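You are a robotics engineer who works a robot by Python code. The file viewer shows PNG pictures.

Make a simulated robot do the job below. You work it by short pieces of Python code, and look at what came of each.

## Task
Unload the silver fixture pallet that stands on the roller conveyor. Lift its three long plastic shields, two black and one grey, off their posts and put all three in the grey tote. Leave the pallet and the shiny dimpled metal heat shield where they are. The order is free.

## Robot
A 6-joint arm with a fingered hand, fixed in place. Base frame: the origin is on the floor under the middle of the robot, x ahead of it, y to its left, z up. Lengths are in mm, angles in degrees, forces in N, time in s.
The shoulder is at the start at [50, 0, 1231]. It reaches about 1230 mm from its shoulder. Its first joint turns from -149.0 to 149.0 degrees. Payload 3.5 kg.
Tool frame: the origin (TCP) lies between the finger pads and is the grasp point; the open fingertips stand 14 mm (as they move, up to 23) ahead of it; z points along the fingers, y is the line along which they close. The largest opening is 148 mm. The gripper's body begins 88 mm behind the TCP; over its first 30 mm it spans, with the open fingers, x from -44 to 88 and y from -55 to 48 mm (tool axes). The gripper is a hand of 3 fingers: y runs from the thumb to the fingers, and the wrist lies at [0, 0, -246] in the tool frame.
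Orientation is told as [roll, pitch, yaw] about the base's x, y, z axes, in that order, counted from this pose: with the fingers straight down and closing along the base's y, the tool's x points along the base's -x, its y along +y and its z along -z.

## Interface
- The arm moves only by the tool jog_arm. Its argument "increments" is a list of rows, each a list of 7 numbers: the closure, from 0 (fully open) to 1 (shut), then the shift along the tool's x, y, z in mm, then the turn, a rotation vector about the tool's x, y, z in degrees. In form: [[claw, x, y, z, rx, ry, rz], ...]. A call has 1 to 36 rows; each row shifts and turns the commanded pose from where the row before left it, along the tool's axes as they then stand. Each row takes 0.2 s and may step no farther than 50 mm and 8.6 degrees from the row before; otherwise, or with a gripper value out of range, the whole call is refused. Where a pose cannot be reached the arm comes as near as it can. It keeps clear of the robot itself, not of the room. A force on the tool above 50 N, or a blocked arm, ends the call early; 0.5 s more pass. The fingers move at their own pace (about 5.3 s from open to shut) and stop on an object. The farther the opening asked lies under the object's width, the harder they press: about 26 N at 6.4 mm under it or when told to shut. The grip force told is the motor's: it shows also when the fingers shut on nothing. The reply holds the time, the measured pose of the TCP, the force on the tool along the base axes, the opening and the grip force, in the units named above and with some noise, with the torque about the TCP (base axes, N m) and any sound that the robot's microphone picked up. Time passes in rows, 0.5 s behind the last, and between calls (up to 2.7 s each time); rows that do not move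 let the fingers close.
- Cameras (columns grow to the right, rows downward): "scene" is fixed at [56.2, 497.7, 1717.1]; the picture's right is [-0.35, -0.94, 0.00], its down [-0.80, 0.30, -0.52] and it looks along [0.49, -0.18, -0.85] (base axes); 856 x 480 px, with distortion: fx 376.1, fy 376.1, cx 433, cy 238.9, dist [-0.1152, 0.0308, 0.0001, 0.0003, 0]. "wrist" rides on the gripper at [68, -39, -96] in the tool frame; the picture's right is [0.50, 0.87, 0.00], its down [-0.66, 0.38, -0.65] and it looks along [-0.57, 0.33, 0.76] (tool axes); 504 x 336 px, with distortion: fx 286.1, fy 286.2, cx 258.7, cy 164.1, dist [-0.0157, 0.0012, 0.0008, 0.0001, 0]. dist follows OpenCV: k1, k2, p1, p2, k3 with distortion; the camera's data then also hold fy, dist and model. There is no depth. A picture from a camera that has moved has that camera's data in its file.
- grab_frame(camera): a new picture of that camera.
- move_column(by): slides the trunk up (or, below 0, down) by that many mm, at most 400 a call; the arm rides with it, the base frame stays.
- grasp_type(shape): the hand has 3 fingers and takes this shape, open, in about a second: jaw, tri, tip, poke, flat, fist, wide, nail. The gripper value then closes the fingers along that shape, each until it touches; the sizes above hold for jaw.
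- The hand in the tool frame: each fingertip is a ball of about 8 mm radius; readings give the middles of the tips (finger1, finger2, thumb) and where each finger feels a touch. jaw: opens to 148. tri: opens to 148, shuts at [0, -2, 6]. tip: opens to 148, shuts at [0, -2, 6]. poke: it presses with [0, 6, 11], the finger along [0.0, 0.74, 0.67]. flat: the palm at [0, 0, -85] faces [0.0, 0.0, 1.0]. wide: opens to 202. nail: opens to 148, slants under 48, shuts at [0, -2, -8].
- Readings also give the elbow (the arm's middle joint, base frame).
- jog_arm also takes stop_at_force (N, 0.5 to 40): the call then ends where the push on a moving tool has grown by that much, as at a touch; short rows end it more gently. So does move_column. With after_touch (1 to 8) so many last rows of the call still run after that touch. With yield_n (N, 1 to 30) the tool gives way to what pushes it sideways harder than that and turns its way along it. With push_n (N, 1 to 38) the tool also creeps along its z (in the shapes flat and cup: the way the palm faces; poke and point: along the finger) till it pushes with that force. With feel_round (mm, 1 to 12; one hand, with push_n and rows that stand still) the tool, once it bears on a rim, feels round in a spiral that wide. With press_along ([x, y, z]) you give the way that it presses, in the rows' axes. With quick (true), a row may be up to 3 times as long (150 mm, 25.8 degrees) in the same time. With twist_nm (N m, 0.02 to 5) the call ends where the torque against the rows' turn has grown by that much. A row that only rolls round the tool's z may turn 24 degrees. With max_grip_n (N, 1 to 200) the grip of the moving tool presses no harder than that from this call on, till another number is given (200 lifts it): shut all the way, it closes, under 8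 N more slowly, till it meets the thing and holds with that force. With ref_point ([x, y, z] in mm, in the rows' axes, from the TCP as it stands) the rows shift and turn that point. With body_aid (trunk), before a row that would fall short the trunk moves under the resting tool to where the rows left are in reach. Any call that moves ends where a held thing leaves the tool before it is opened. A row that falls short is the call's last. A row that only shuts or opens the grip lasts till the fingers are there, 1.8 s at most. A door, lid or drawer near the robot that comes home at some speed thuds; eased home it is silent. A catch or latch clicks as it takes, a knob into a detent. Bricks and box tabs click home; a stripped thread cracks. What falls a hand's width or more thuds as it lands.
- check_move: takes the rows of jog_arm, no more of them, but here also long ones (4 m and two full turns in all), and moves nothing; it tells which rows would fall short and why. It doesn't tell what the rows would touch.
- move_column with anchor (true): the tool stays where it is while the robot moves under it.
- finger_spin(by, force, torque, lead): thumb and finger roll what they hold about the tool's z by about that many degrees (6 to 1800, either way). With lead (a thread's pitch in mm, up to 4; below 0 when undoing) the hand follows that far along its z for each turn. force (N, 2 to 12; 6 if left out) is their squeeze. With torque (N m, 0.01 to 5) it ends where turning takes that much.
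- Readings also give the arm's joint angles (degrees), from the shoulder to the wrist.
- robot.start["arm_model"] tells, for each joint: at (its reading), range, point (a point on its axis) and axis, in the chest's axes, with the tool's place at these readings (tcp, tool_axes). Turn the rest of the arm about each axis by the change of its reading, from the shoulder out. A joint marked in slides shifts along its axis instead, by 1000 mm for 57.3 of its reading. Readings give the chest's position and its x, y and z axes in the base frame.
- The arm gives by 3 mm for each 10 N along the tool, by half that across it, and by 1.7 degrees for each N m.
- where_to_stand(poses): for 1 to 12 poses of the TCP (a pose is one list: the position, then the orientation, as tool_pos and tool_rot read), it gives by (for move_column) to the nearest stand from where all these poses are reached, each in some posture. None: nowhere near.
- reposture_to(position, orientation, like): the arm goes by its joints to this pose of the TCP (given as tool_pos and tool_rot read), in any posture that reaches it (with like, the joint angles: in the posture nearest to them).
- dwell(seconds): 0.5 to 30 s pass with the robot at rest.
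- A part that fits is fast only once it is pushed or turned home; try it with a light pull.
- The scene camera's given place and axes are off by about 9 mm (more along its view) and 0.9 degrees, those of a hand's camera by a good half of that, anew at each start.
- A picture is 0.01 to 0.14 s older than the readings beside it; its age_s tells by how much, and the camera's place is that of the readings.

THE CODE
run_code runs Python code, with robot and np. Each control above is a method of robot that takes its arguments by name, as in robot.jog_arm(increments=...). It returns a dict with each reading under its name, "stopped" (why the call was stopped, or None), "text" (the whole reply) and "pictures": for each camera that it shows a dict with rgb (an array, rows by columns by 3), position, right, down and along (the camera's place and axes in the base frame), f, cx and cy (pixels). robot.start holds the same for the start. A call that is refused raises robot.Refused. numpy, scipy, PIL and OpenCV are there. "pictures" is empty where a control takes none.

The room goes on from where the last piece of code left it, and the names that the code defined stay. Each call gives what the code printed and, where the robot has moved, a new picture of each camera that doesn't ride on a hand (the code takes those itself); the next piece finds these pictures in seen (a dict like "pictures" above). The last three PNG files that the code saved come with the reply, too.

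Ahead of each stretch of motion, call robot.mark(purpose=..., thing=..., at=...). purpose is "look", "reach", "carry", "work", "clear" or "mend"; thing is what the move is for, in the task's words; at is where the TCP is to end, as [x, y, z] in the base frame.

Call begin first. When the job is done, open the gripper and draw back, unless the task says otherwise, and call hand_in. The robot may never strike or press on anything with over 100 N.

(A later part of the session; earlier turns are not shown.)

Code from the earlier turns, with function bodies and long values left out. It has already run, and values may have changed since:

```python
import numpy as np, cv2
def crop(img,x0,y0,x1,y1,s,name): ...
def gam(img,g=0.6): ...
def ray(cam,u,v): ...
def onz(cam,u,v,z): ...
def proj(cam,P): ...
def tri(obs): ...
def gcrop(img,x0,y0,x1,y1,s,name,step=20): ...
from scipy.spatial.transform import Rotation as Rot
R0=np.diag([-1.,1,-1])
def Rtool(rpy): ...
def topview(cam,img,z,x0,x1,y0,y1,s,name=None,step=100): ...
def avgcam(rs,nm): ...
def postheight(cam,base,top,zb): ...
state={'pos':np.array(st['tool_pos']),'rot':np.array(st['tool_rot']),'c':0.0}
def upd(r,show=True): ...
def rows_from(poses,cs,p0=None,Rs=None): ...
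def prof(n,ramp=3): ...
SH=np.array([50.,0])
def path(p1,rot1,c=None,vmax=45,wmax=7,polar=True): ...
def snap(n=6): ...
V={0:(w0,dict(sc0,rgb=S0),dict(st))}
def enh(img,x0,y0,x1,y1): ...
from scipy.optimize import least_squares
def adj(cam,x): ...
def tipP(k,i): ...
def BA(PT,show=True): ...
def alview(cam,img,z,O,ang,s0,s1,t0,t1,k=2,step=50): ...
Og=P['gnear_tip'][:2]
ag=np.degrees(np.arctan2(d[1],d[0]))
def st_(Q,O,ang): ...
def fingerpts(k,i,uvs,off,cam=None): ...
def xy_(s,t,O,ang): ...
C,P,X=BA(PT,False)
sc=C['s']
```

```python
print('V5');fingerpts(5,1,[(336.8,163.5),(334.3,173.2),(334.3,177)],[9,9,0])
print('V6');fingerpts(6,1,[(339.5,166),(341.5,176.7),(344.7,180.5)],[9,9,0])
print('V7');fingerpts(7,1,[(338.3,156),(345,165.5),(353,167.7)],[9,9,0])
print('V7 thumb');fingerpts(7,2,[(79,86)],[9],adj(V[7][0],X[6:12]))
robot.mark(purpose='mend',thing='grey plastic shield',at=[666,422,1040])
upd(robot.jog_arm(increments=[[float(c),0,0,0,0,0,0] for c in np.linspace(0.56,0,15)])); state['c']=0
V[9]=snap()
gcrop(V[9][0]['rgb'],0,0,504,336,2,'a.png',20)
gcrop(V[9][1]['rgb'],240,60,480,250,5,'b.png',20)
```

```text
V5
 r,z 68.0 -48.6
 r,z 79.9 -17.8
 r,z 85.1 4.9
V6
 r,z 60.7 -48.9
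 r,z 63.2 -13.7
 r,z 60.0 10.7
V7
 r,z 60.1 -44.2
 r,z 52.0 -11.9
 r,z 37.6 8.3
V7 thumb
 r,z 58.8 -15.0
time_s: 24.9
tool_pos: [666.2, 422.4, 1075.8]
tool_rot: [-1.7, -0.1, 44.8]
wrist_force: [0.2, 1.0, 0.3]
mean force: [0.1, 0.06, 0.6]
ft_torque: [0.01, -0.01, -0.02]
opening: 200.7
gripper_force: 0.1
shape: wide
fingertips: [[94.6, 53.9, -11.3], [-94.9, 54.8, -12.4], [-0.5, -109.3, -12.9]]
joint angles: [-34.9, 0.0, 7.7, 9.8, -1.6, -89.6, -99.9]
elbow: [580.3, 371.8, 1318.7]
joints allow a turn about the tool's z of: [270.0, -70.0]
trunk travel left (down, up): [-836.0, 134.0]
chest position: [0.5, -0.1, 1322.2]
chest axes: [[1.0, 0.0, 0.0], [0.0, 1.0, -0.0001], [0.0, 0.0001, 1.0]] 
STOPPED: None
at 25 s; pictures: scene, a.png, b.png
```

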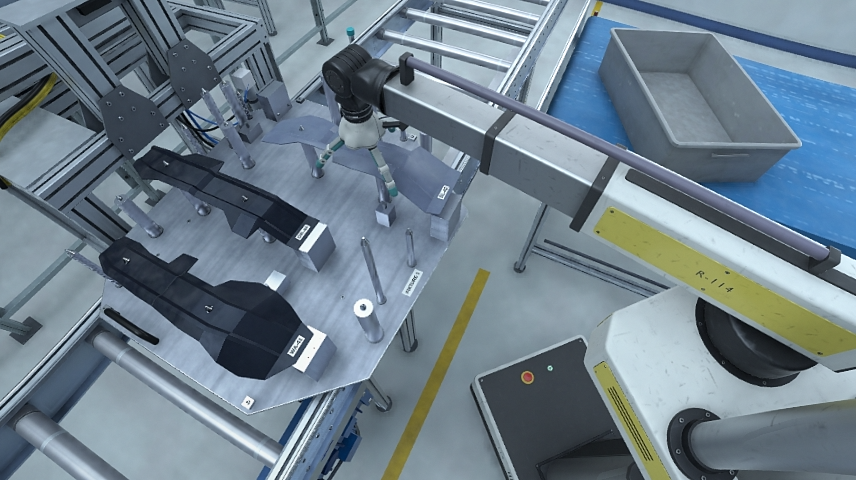

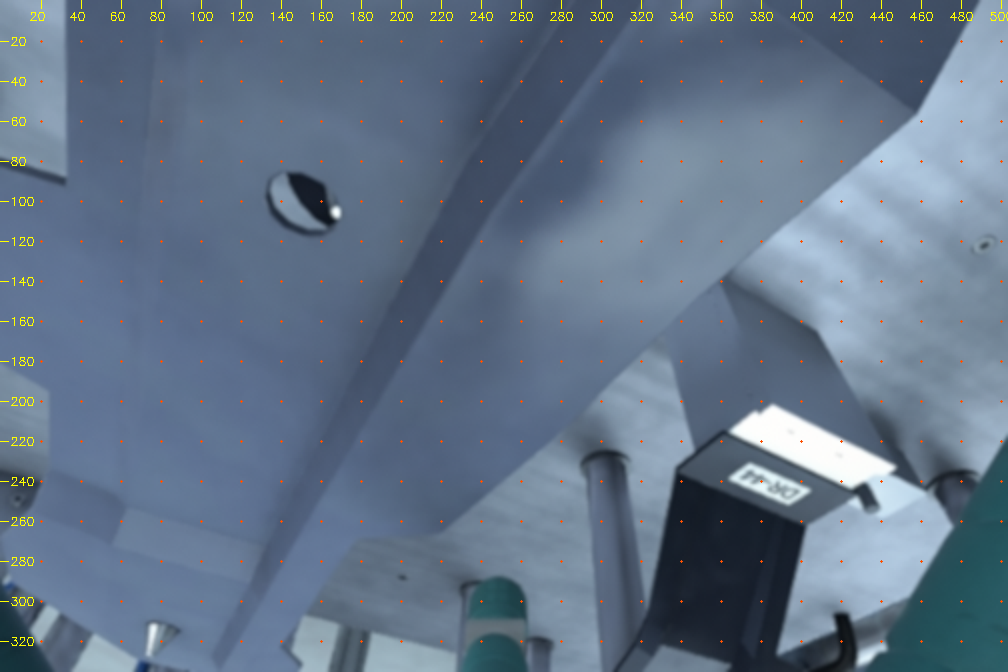

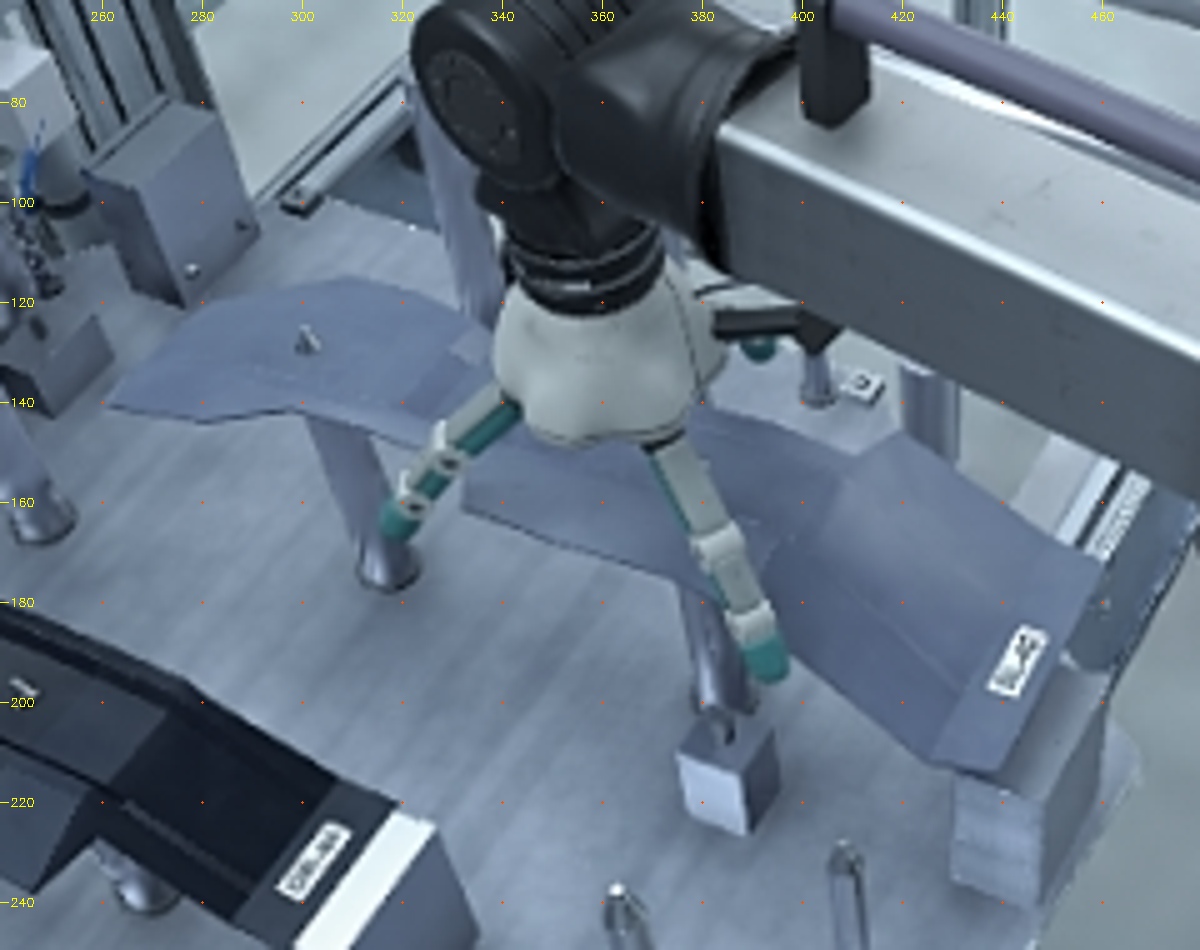

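```python
C[9]=adj(V[9][0],X[6:12])
def W(s,t,z,O=None,a=None): return np.r_[xy_(s,t,Og if O is None else O,ag if a is None else a),z]
GM=dict(hole=W(0,0,1058),tnr=W(21.5,-41.5,1055),lo=W(87.3,66,1062.2),li=W(98,43.8,1065.7),sl=W(-65.9,74.3,1062.4),fh=W(220,0,1067.5),tr=W(97.8,-48,1051.5),
  nl=onz(sc,435,223,1001),nr=onz(sc,458,182,1001),fl=onz(sc,259.3,138,1058),rw=onz(sc,418.5,153.3,1050))
def fitpose(obs,c0):
    def f(x):
        R=Rot.from_rotvec(np.radians(x[3:])).as_matrix()
        return np.concatenate([(proj(cam,R@(M-c0)+c0+x[:3])[0]-uv)/sg for cam,M,uv,sg in obs])
    s=least_squares(f,np.zeros(6),loss='soft_l1'); x=s.x; R=Rot.from_rotvec(np.radians(x[3:])).as_matrix()
    print('res',np.abs(s.fun).max().round(1),x)
    return lambda M:R@(np.array(M)-c0)+c0+x[:3],R
obs=[(C[9],GM[k],uv,2) for k,uv in dict(hole=(150,101),tnr=(32.5,91),sl=(458.5,56),lo=(220,266),li=(176,268),tr=(24,195)).items()]+[(sc,GM[k],uv,.7) for k,uv in dict(lo=(331.7,161.3),nl=(439,214),nr=(460,171.5),fl=(261,140.5),fh=(301.5,129),rw=(420.5,146)).items()]
Tg,Rg=fitpose(obs,GM['hole'])
for k in GM: print(k,st_(GM[k],Og,ag),st_(Tg(GM[k]),Og,ag))
for q in [(0,-41.5,1054),(-60,73.5,1062),(60,68,1063)]: print(q,st_(Tg(W(*q)),Og,ag))
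```

```text
res 1.6 [ 3.88 -4.34 14.98 -2.44  2.7   1.36]
hole [   0.    0. 1058.] [  -0.29   -5.82 1072.98]
tnr [  21.5  -41.5 1055. ] [  21.95  -46.79 1068.47]
lo [  87.3   66.  1062.2] [  85.51   62.24 1071.87]
li [  98.    43.8 1065.7] [  96.94   40.29 1074.6 ]
sl [ -65.9   74.3 1062.4] [ -67.52   66.88 1081.81]
fh [ 220.    -0.  1067.5] [ 219.81   -0.59 1068.5 ]
tr [  97.8  -48.  1051.5] [  98.01  -51.46 1060.12]
nl [-184.14   72.07 1001.  ] [-189.33   61.96 1028.03]
nr [-183.1   -61.87 1001.  ] [-185.13  -71.92 1027.49]
fl [ 309.78   64.73 1058.  ] [ 307.25   66.28 1053.56]
rw [ -75.33  -63.71 1050.  ] [ -74.45  -71.29 1069.55]
(0, -41.5, 1054) [   0.44  -47.3  1068.84]
(-60, 73.5, 1062) [ -61.64   66.22 1081.04]
(60, 68, 1063) [  58.28   63.58 1074.4 ]
at 25 s; pictures: none, as the robot has not moved
```

```python
LW=245.6
def wpath(xy1,rot1,c=None,vmax=45,wmax=7,polar=True,ramp=3,via=None):
    # path of the wrist point at constant height
    Ra=Rtool(state['rot']); Rb=rot1 if np.ndim(rot1)==2 else Rtool(rot1)
    w0_=state['pos']-LW*Ra[:,2]; w1=np.r_[np.array(xy1,float)[:2]-LW*Rb[:2,2],w0_[2]]
    a0=np.arctan2(*(w0_[:2]-SH)[::-1]);a1=np.arctan2(*(w1[:2]-SH)[::-1]);r0=np.linalg.norm(w0_[:2]-SH);r1=np.linalg.norm(w1[:2]-SH)
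    Z=lambda a:Rot.from_rotvec([0,0,a]).as_matrix()
    La=Z(-a0)@Ra;Lb=Z(-a1)@Rb; rv=Rot.from_matrix(Lb@La.T).as_rotvec()
    c0=state['c']; c=c0 if c is None else c
    for n in range(1,200):
        s=prof(n,ramp);poses=[]
        for t in s:
            a=a0+(a1-a0)*t;r=r0+(r1-r0)*t
            q=np.array([SH[0]+r*np.cos(a),r*np.sin(a),w0_[2]]) if polar else w0_+(w1-w0_)*t
            Q=Z(a)@Rot.from_rotvec(rv*t).as_matrix()@La
            poses.append((q+LW*Q[:,2],Q))
        rows=rows_from(poses,c0+(c-c0)*s);A=np.array(rows)
        if np.linalg.norm(A[:,1:4],axis=1).max()<=vmax and np.linalg.norm(A[:,4:],axis=1).max()<=wmax:
            state['plan']=poses; return rows
G=xy_(5,37.5,Og,ag)
robot.mark(purpose='mend',thing='grey plastic shield',at=[float(G[0]),float(G[1]),1050])
upd(robot.jog_arm(increments=wpath(G,[8,0,ag],polar=False,wmax=4)))
print(st_(state['pos'],Og,ag))
upd(robot.move_column(by=float(1050-state['pos'][2]),stop_at_force=5))
print(st_(state['pos'],Og,ag))
def look(k,box=(240,60,480,250),s=5):
    V[k]=snap(); C[k]=adj(V[k][0],X[6:12])
    gcrop(V[k][0]['rgb'],0,0,504,336,2,'a.png',20); gcrop(V[k][1]['rgb'],*box,s,'b.png',20)
look(10)
```

```text
time_s: 26.0
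tool_pos: [666.4, 426.2, 1078.0]
tool_rot: [9.5, 0.0, 44.7]
wrist_force: [0.7, -1.0, -0.7]
ft_torque: [-0.03, 0.0, -0.02]
opening: 200.7
gripper_force: 0.0
shape: wide
fingertips: [[94.6, 53.9, -11.3], [-94.9, 54.8, -12.4], [-0.5, -109.3, -12.9]]
joint angles: [-31.6, 0.0, 8.1, 10.1, 9.4, -92.2, -103.0]
elbow: [611.8, 344.8, 1321.4]
joints allow a turn about the tool's z of: [270.0, -70.0]
trunk travel left (down, up): [-836.0, 134.0]
chest position: [0.6, -0.2, 1322.3]
chest axes: [[1.0, 0.0, -0.0001], [0.0, 1.0, -0.0001], [0.0001, 0.0001, 1.0]] 
STOPPED: None
[   3.7   38.9 1078. ]
time_s: 28.3
tool_pos: [666.6, 427.1, 1051.4]
tool_rot: [9.4, 0.0, 44.7]
wrist_force: [-0.7, -0.1, 0.9]
ft_torque: [0.0, 0.01, -0.02]
opening: 200.7
gripper_force: 0.1
shape: wide
fingertips: [[94.6, 53.9, -11.3], [-94.9, 54.8, -12.4], [-0.5, -109.3, -12.9]]
joint angles: [-31.6, 0.0, 8.1, 10.1, 9.3, -92.2, -102.9]
elbow: [607.2, 344.4, 1295.0]
trunk travel left (down, up): [-808.0, 162.0]
chest position: [-0.5, -0.2, 1294.1]
chest axes: [[1.0, 0.0, 0.0], [0.0, 1.0, -0.0001], [0.0, 0.0001, 1.0]] 
STOPPED: None
[   4.48   39.4  1051.4 ]
at 28 s; pictures: scene, a.png, b.png
```

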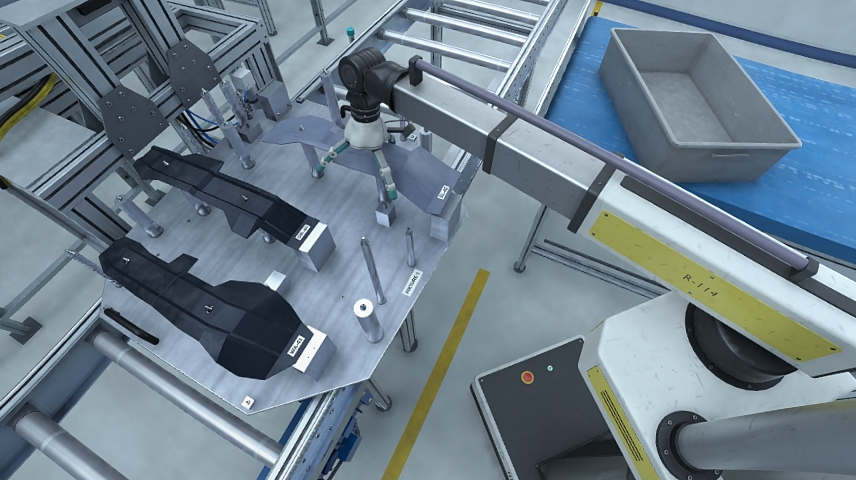

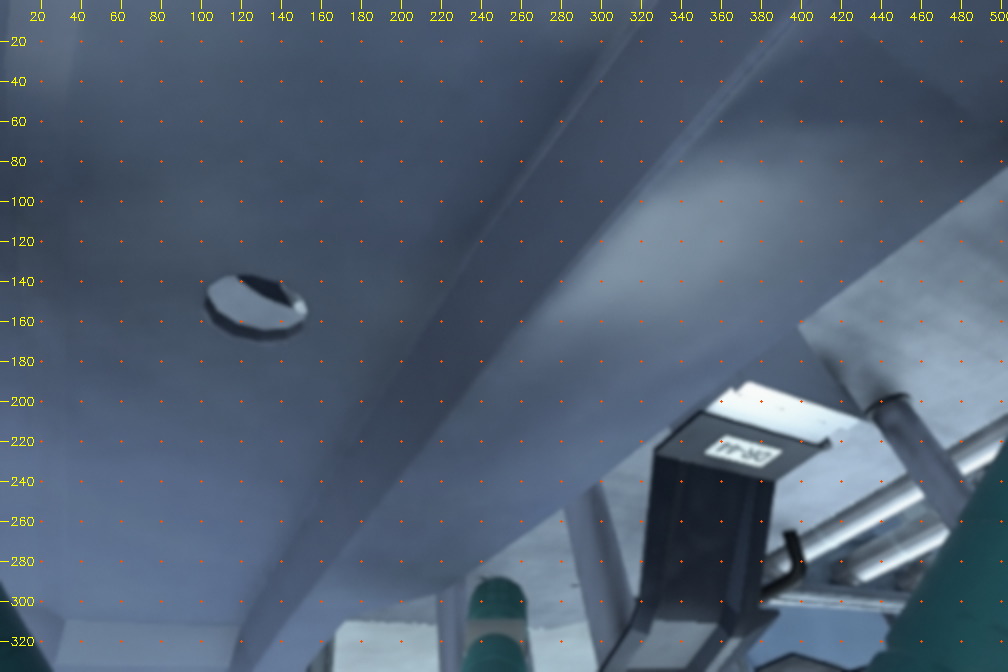

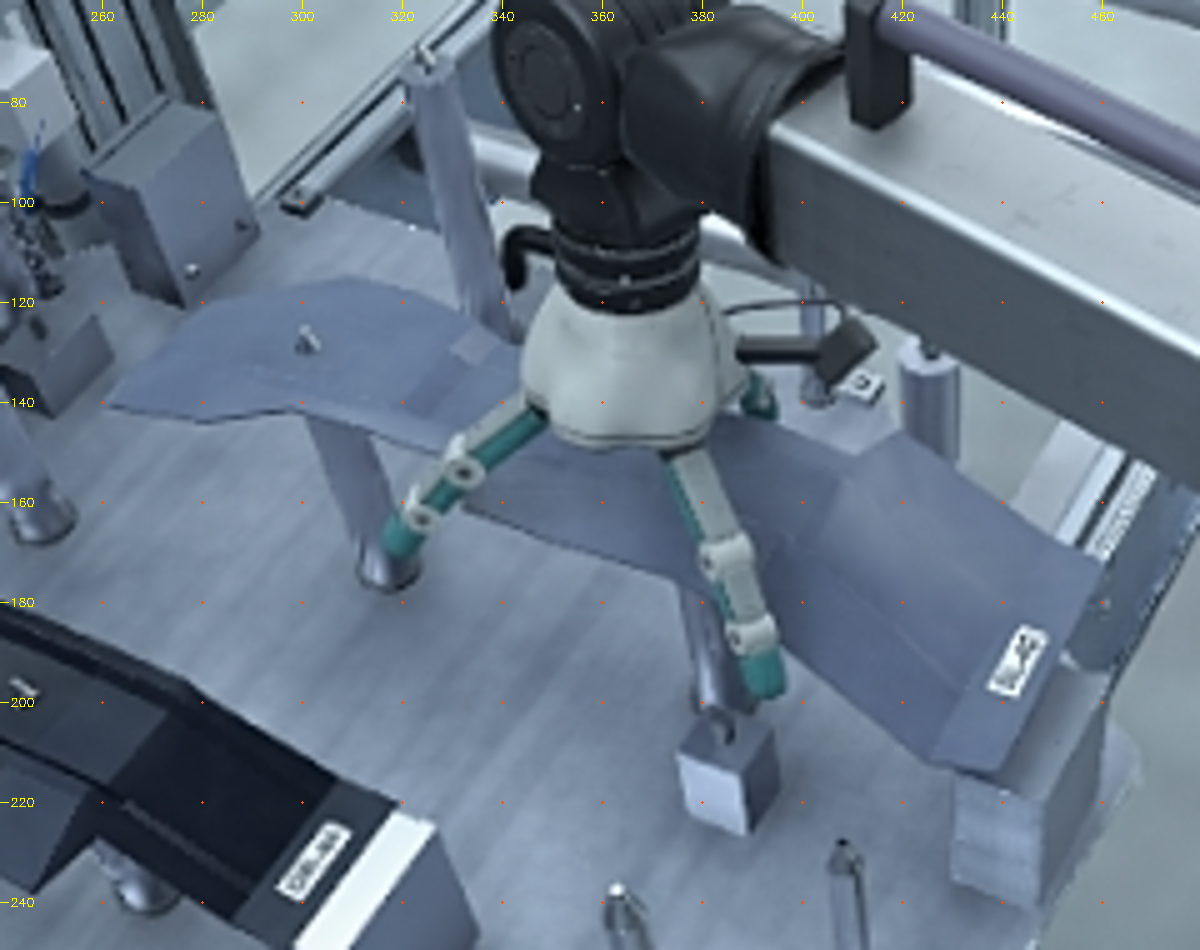

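```python
import re,json
def cmdpose():
    def tips(row):
        t=robot.check_move(increments=[[state['c']]+row])['text']; return np.array(json.loads(re.search(r'\(base frame\): (\[\[.*\]\])',t).group(1)))
    T0=tips([0,0,0,0,0,0]); ax=[(tips([1500*(i==0),1500*(i==1),0,0,0,0])-T0).mean(0)/1500 for i in range(2)]
    B=np.stack([ax[0],ax[1],np.cross(ax[0],ax[1])],1);U,_,Wt=np.linalg.svd(B);R=U@Wt
    p=T0.mean(0)-R@np.mean(state['r']['fingertips'],0)
    return p,Rot.from_matrix(R@R0).as_euler('xyz',degrees=True)
print(cmdpose())
state['c']=0.31
upd(robot.jog_arm(increments=[[0.31,0,-3,0.5,0,0,0]]+[[0.31,0,0,0,0,0,0]]*9))
look(11)
```

```text
(array([ 666.87,  426.44, 1050.68]), array([ 9.87,  0.  , 44.54]))
time_s: 30.4
tool_pos: [669.3, 423.6, 1050.6]
tool_rot: [9.4, 0.2, 44.7]
wrist_force: [-0.2, -0.7, 5.7]
mean force: [-0.08, -0.66, 3.79]
ft_torque: [-0.24, -0.05, -0.01]
opening: 167.3
gripper_force: 5.0
shape: wide
fingertips: [[79.1, 48.5, -1.3], [-72.8, 42.0, 3.2], [0.6, -94.4, -3.1]]
touch: [[72.6, 39.2, -21.4], [-69.6, 33.9, -17.6], [0.1, -76.4, -36.0]]
joint angles: [-31.4, 0.0, 8.1, 10.2, 9.0, -92.3, -103.1]
elbow: [612.2, 339.6, 1293.5]
joints allow a turn about the tool's z of: [270.0, -60.0]
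trunk travel left (down, up): [-808.0, 162.0]
chest position: [-0.5, -1.0, 1292.7]
chest axes: [[1.0, -0.0001, 0.0004], [0.0001, 1.0, 0.0002], [-0.0004, -0.0002, 1.0]] 
STOPPED: None
at 30 s; pictures: scene, a.png, b.png
```

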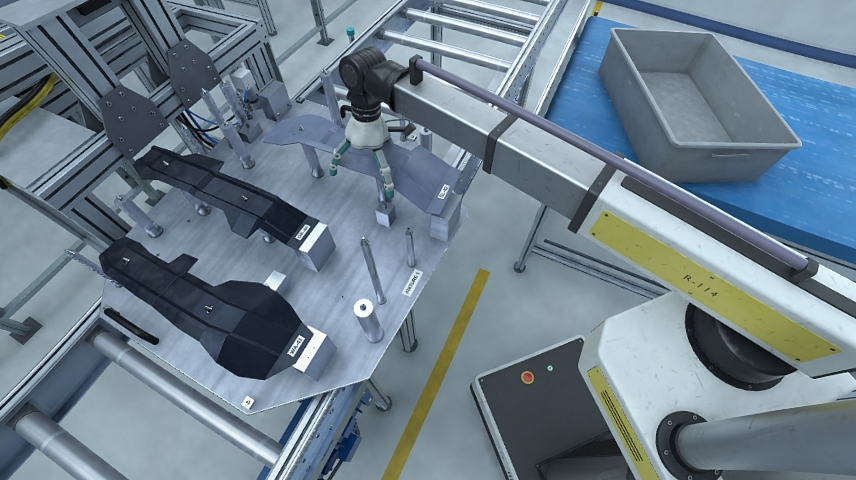

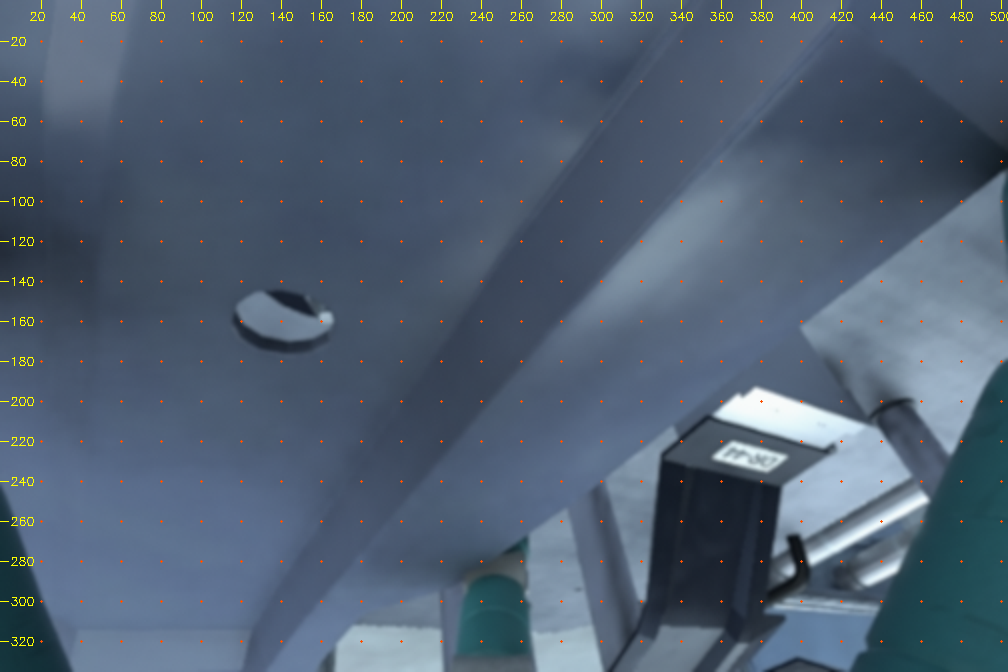

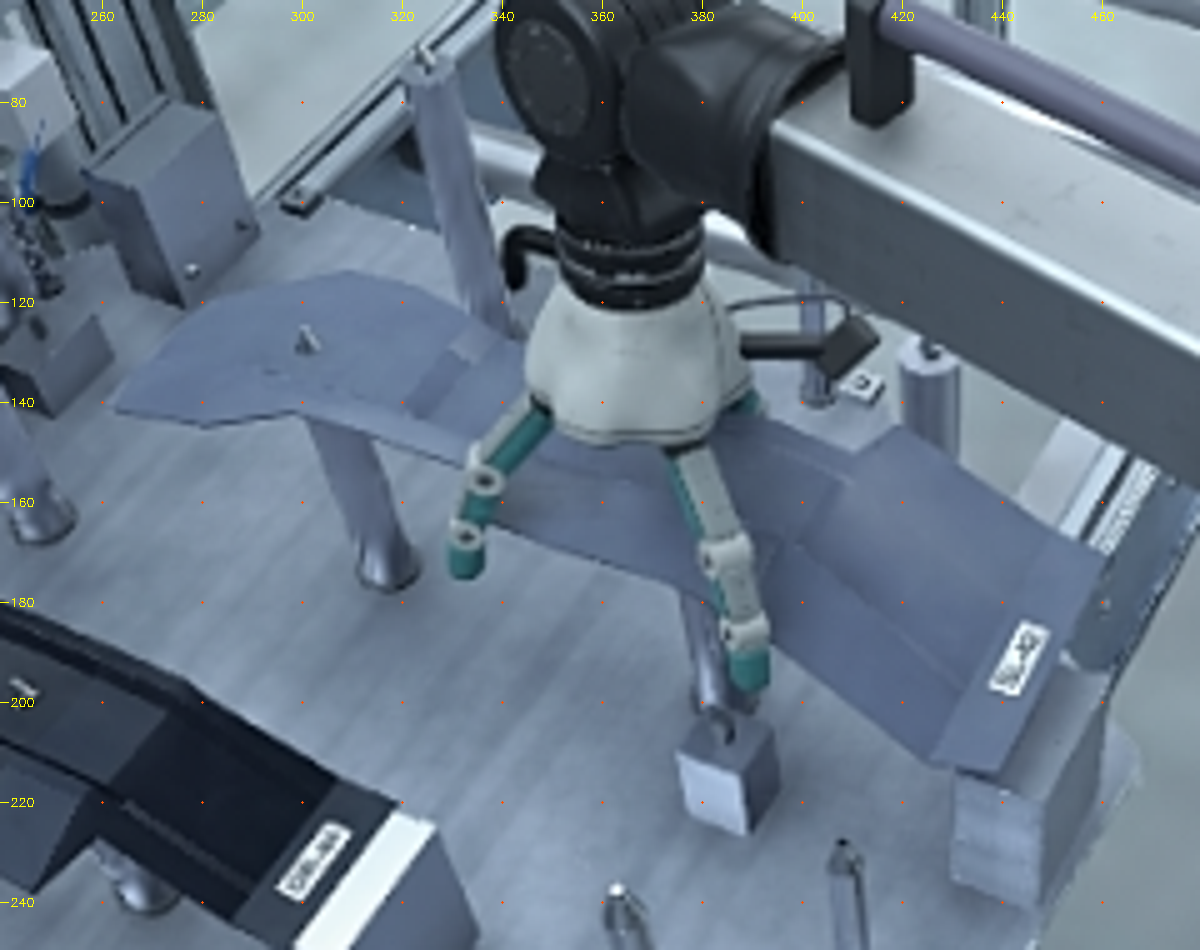

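```python
def brief(r):
    upd(r,False); print({k:r.get(k) for k in('time_s','tool_pos','tool_rot','wrist_force','mean force','ft_torque','opening','gripper_force','fingertips','touch','stopped')}); 
    for l in r['text'].split('\n'):
        if l.split(':')[0] not in('time_s','tool_pos','tool_rot','wrist_force','mean force','ft_torque','opening','gripper_force','fingertips','touch','shape','elbow','chest position','chest axes',"joints allow a turn about the tool's z of"): print('  ',l)
    return r
brief(robot.dwell(seconds=1.0))
look(12)
```

```text
{'time_s': 31.4, 'tool_pos': [669.3, 423.9, 1050.8], 'tool_rot': [9.6, 0.1, 44.6], 'wrist_force': [-0.5, -1.5, 5.9], 'mean force': [-0.23, -1.05, 5.86], 'ft_torque': [-0.23, -0.06, -0.04], 'opening': 172.5, 'gripper_force': 5.0, 'fingertips': [[80.5, 46.5, -1.7], [-73.7, 42.8, 2.6], [0.6, -94.4, -3.1]], 'touch': [[73.8, 38.7, -20.7], [-69.7, 34.1, -18.2], [-0.6, -76.1, -35.6]], 'stopped': None}
   joint angles: [-31.3, 0.0, 8.1, 10.2, 9.3, -92.3, -103.1]
   trunk travel left (down, up): [-808.0, 162.0]
at 31 s; pictures: scene, a.png, b.png
```

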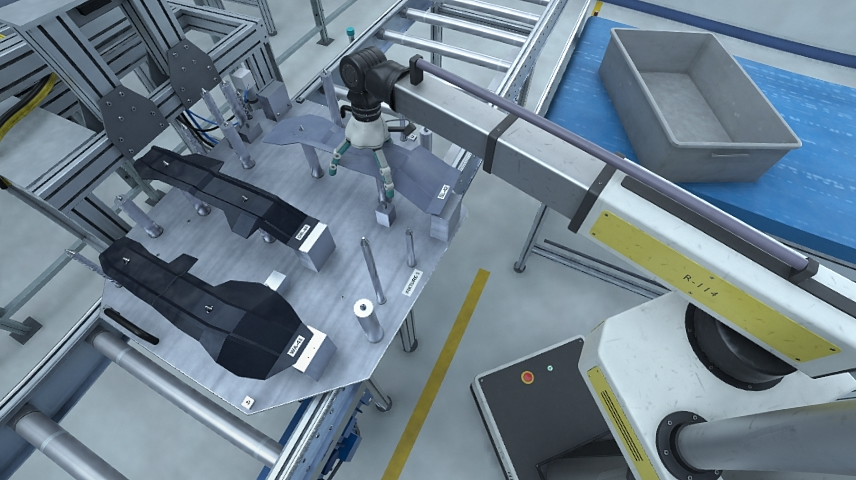

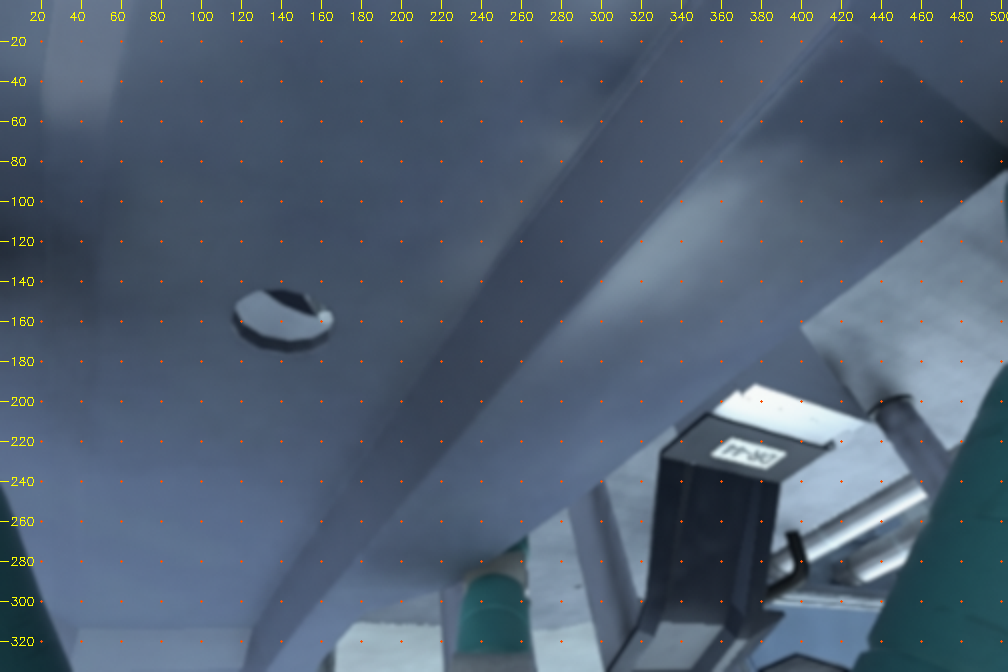

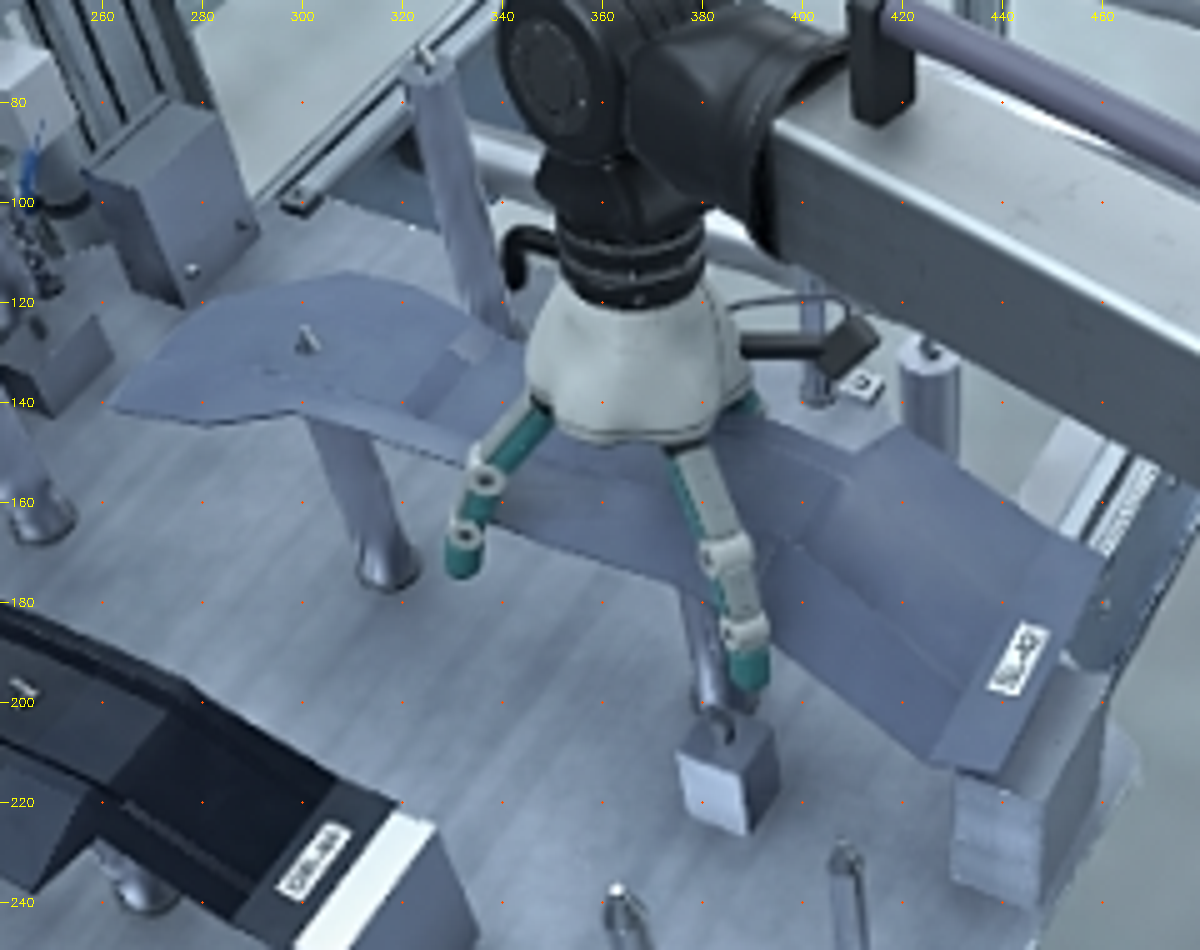

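```python
state['c']=0.34
brief(robot.jog_arm(increments=[[0.34,0,0,0,0,0,0]]*3))
look(13)
```

```text
{'time_s': 32.2, 'tool_pos': [669.5, 423.8, 1050.9], 'tool_rot': [9.4, 0.1, 44.5], 'wrist_force': [0.9, -0.7, 8.2], 'mean force': [0.1, -1.1, 6.99], 'ft_torque': [-0.19, -0.1, -0.02], 'opening': 171.1, 'gripper_force': 5.3, 'fingertips': [[81.5, 47.5, -1.8], [-73.7, 42.8, 2.6], [-0.2, -94.6, -2.5]], 'touch': [[74.1, 38.8, -21.5], [-69.4, 34.3, -18.3], [-0.4, -76.3, -34.9]], 'stopped': None}
   joint angles: [-31.3, 0.0, 8.1, 10.2, 9.2, -92.3, -103.1]
   trunk travel left (down, up): [-808.0, 162.0]
at 32 s; pictures: scene, a.png, b.png
```

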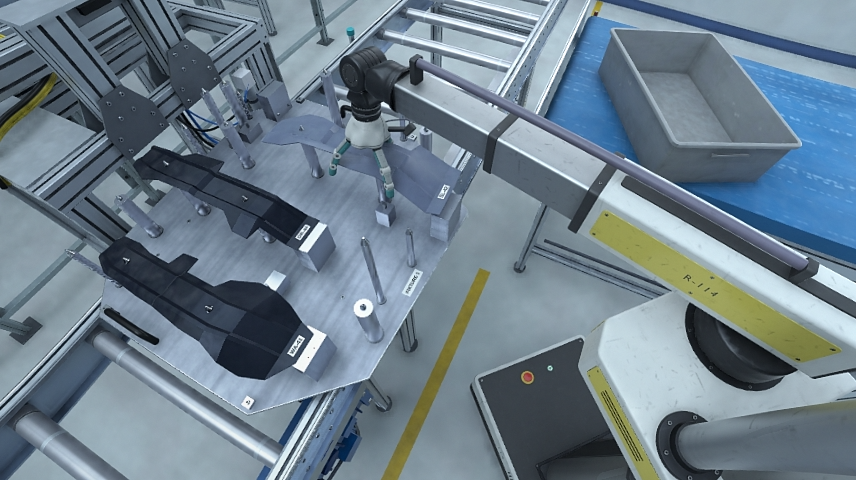

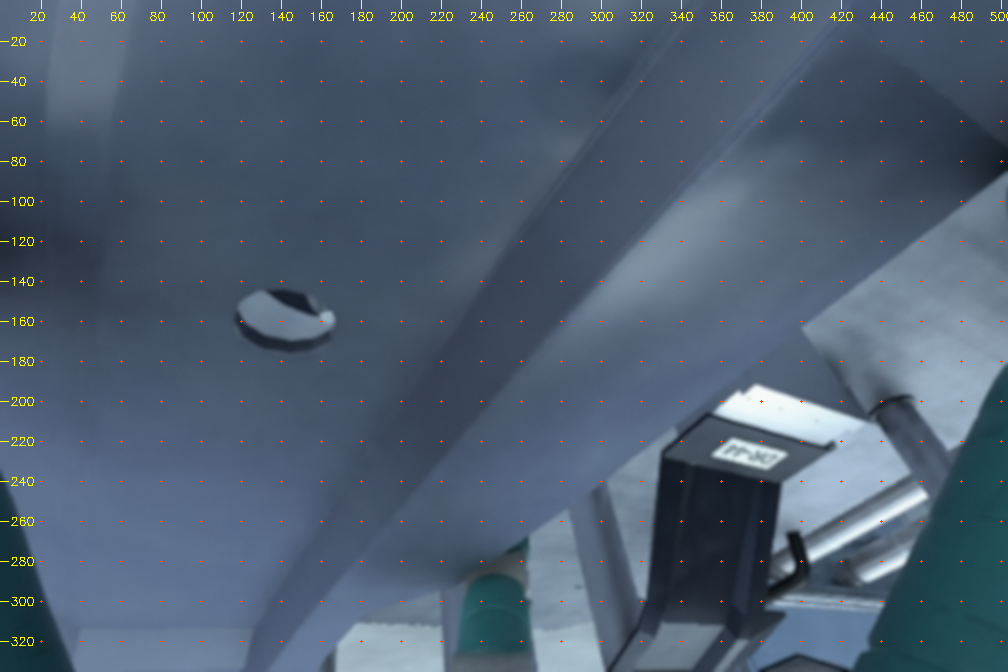

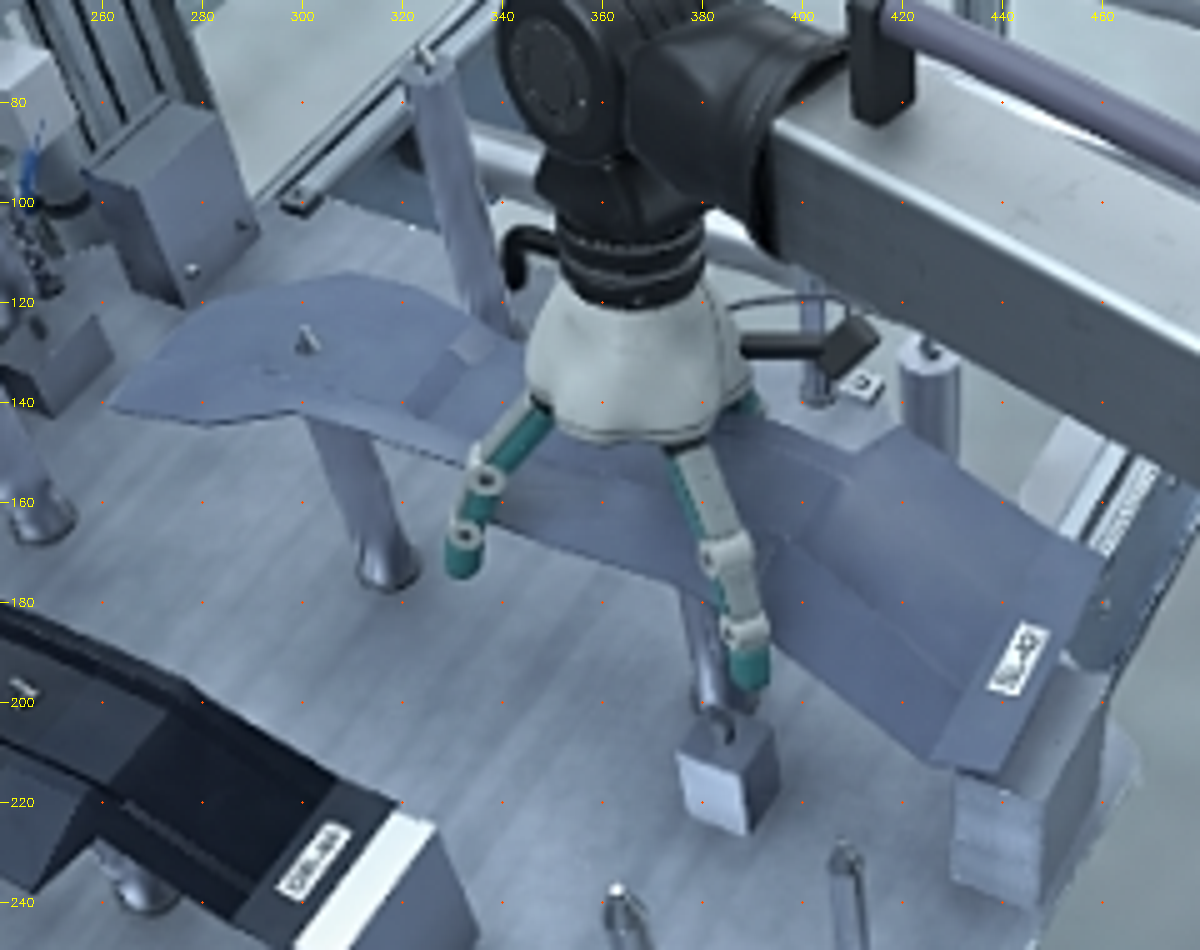

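```python
robot.mark(purpose='carry',thing='grey plastic shield',at=[700,-640,900])
brief(robot.move_column(by=10,stop_at_force=30))
look(14)
```

```text
{'time_s': 33.6, 'tool_pos': [669.2, 422.4, 1061.0], 'tool_rot': [9.9, -0.1, 44.5], 'wrist_force': [-1.0, -1.3, 3.5], 'mean force': None, 'ft_torque': [-0.05, -0.11, -0.1], 'opening': 160.0, 'gripper_force': 4.9, 'fingertips': [[77.8, 43.9, 1.1], [-68.5, 39.4, 5.1], [-0.2, -90.4, 0.8]], 'touch': [[72.1, 37.1, -16.7], [-66.1, 32.1, -11.5], [0.2, -77.3, -23.0]], 'stopped': None}
   joint angles: [-31.3, 0.0, 8.1, 10.1, 9.6, -92.2, -103.1]
   trunk travel left (down, up): [-818.0, 152.0]
at 34 s; pictures: scene, a.png, b.png
```

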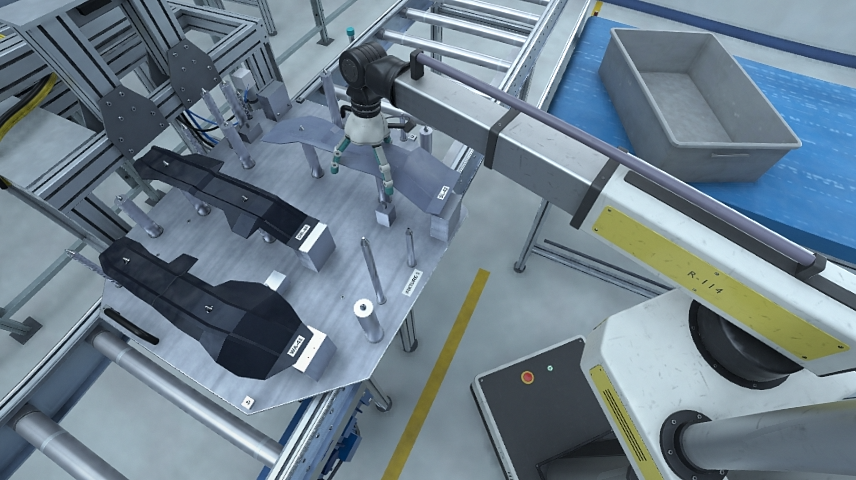

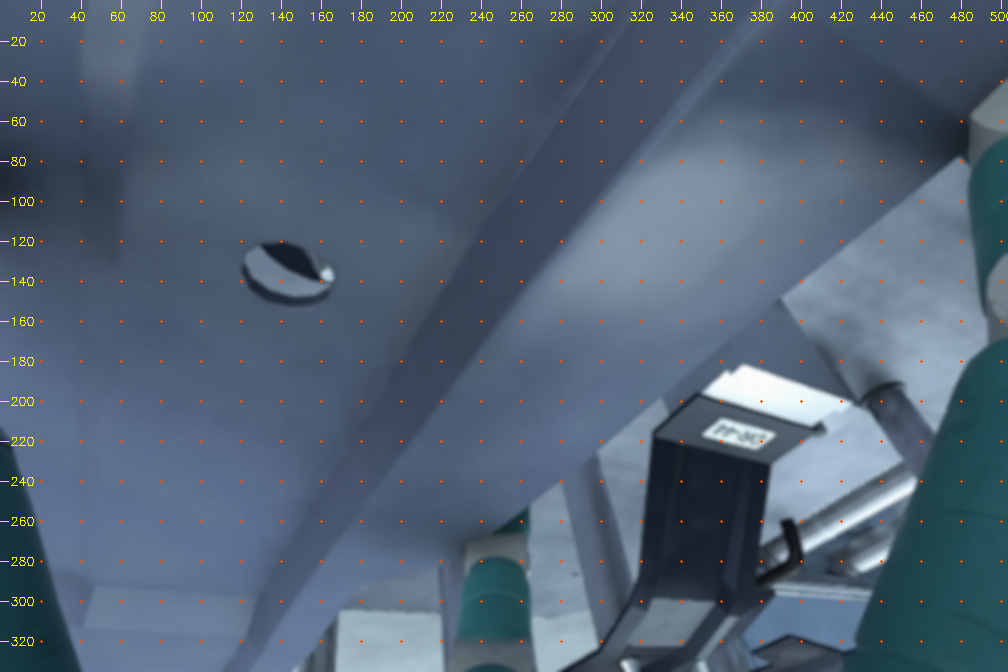

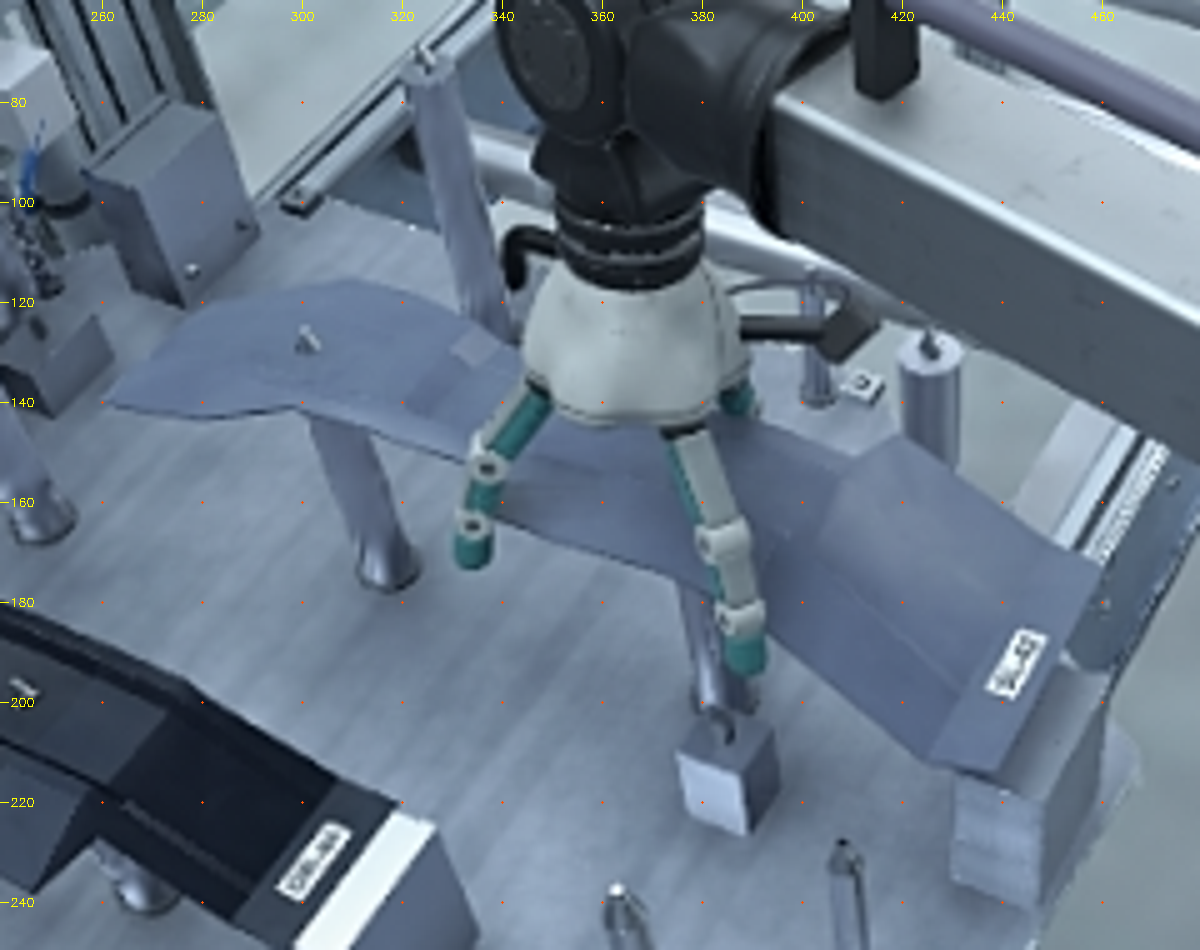

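```python
G=xy_(4.5,40.3,Og,ag)
robot.mark(purpose='mend',thing='grey plastic shield',at=[float(G[0]),float(G[1]),1050])
d=5.5
brief(robot.jog_arm(increments=[[0.34,0,d/2*0.985,d/2*0.172,0,0,0]]*2))
brief(robot.move_column(by=-11,stop_at_force=15))
print(st_(state['pos'],Og,ag))
look(15)
```

```text
{'time_s': 34.5, 'tool_pos': [666.5, 428.6, 1060.7], 'tool_rot': [10.0, -0.1, 44.3], 'wrist_force': [-0.9, -1.5, -2.2], 'mean force': None, 'ft_torque': [0.1, -0.01, -0.29], 'opening': 152.5, 'gripper_force': 8.6, 'fingertips': [[73.2, 42.8, 3.7], [-62.1, 37.0, 7.2], [0.2, -88.5, 1.5]], 'touch': [[70.7, 36.9, -9.9], [-63.1, 30.5, -10.6], [-0.4, -80.2, -12.2]], 'stopped': None}
   joint angles: [-31.6, 0.0, 8.1, 10.1, 9.8, -92.1, -102.5]
   trunk travel left (down, up): [-818.0, 152.0]
{'time_s': 35.9, 'tool_pos': [667.3, 429.0, 1054.6], 'tool_rot': [8.6, -0.3, 43.6], 'wrist_force': [1.2, 0.6, 10.3], 'mean force': None, 'ft_torque': [-0.34, -0.25, -0.26], 'opening': 141.0, 'gripper_force': 19.8, 'fingertips': [[51.9, 40.9, 9.1], [-49.6, 37.2, 10.9], [0.5, -87.1, 2.8]], 'touch': [[54.7, 34.5, -5.7], [-53.1, 31.7, -6.6], [-0.3, -78.7, -13.1]], 'stopped': 'the force on the tool changed by as much as was asked; the commanded pose is now the measured one'}
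   joint angles: [-32.1, 0.0, 8.1, 10.1, 8.5, -91.5, -101.4]
   trunk travel left (down, up): [-811.0, 159.0]
   stopped: the force on the tool changed by as much as was asked; the commanded pose is now the measured one
[   6.31   40.26 1054.6 ]
at 36 s; pictures: scene, a.png, b.png
```

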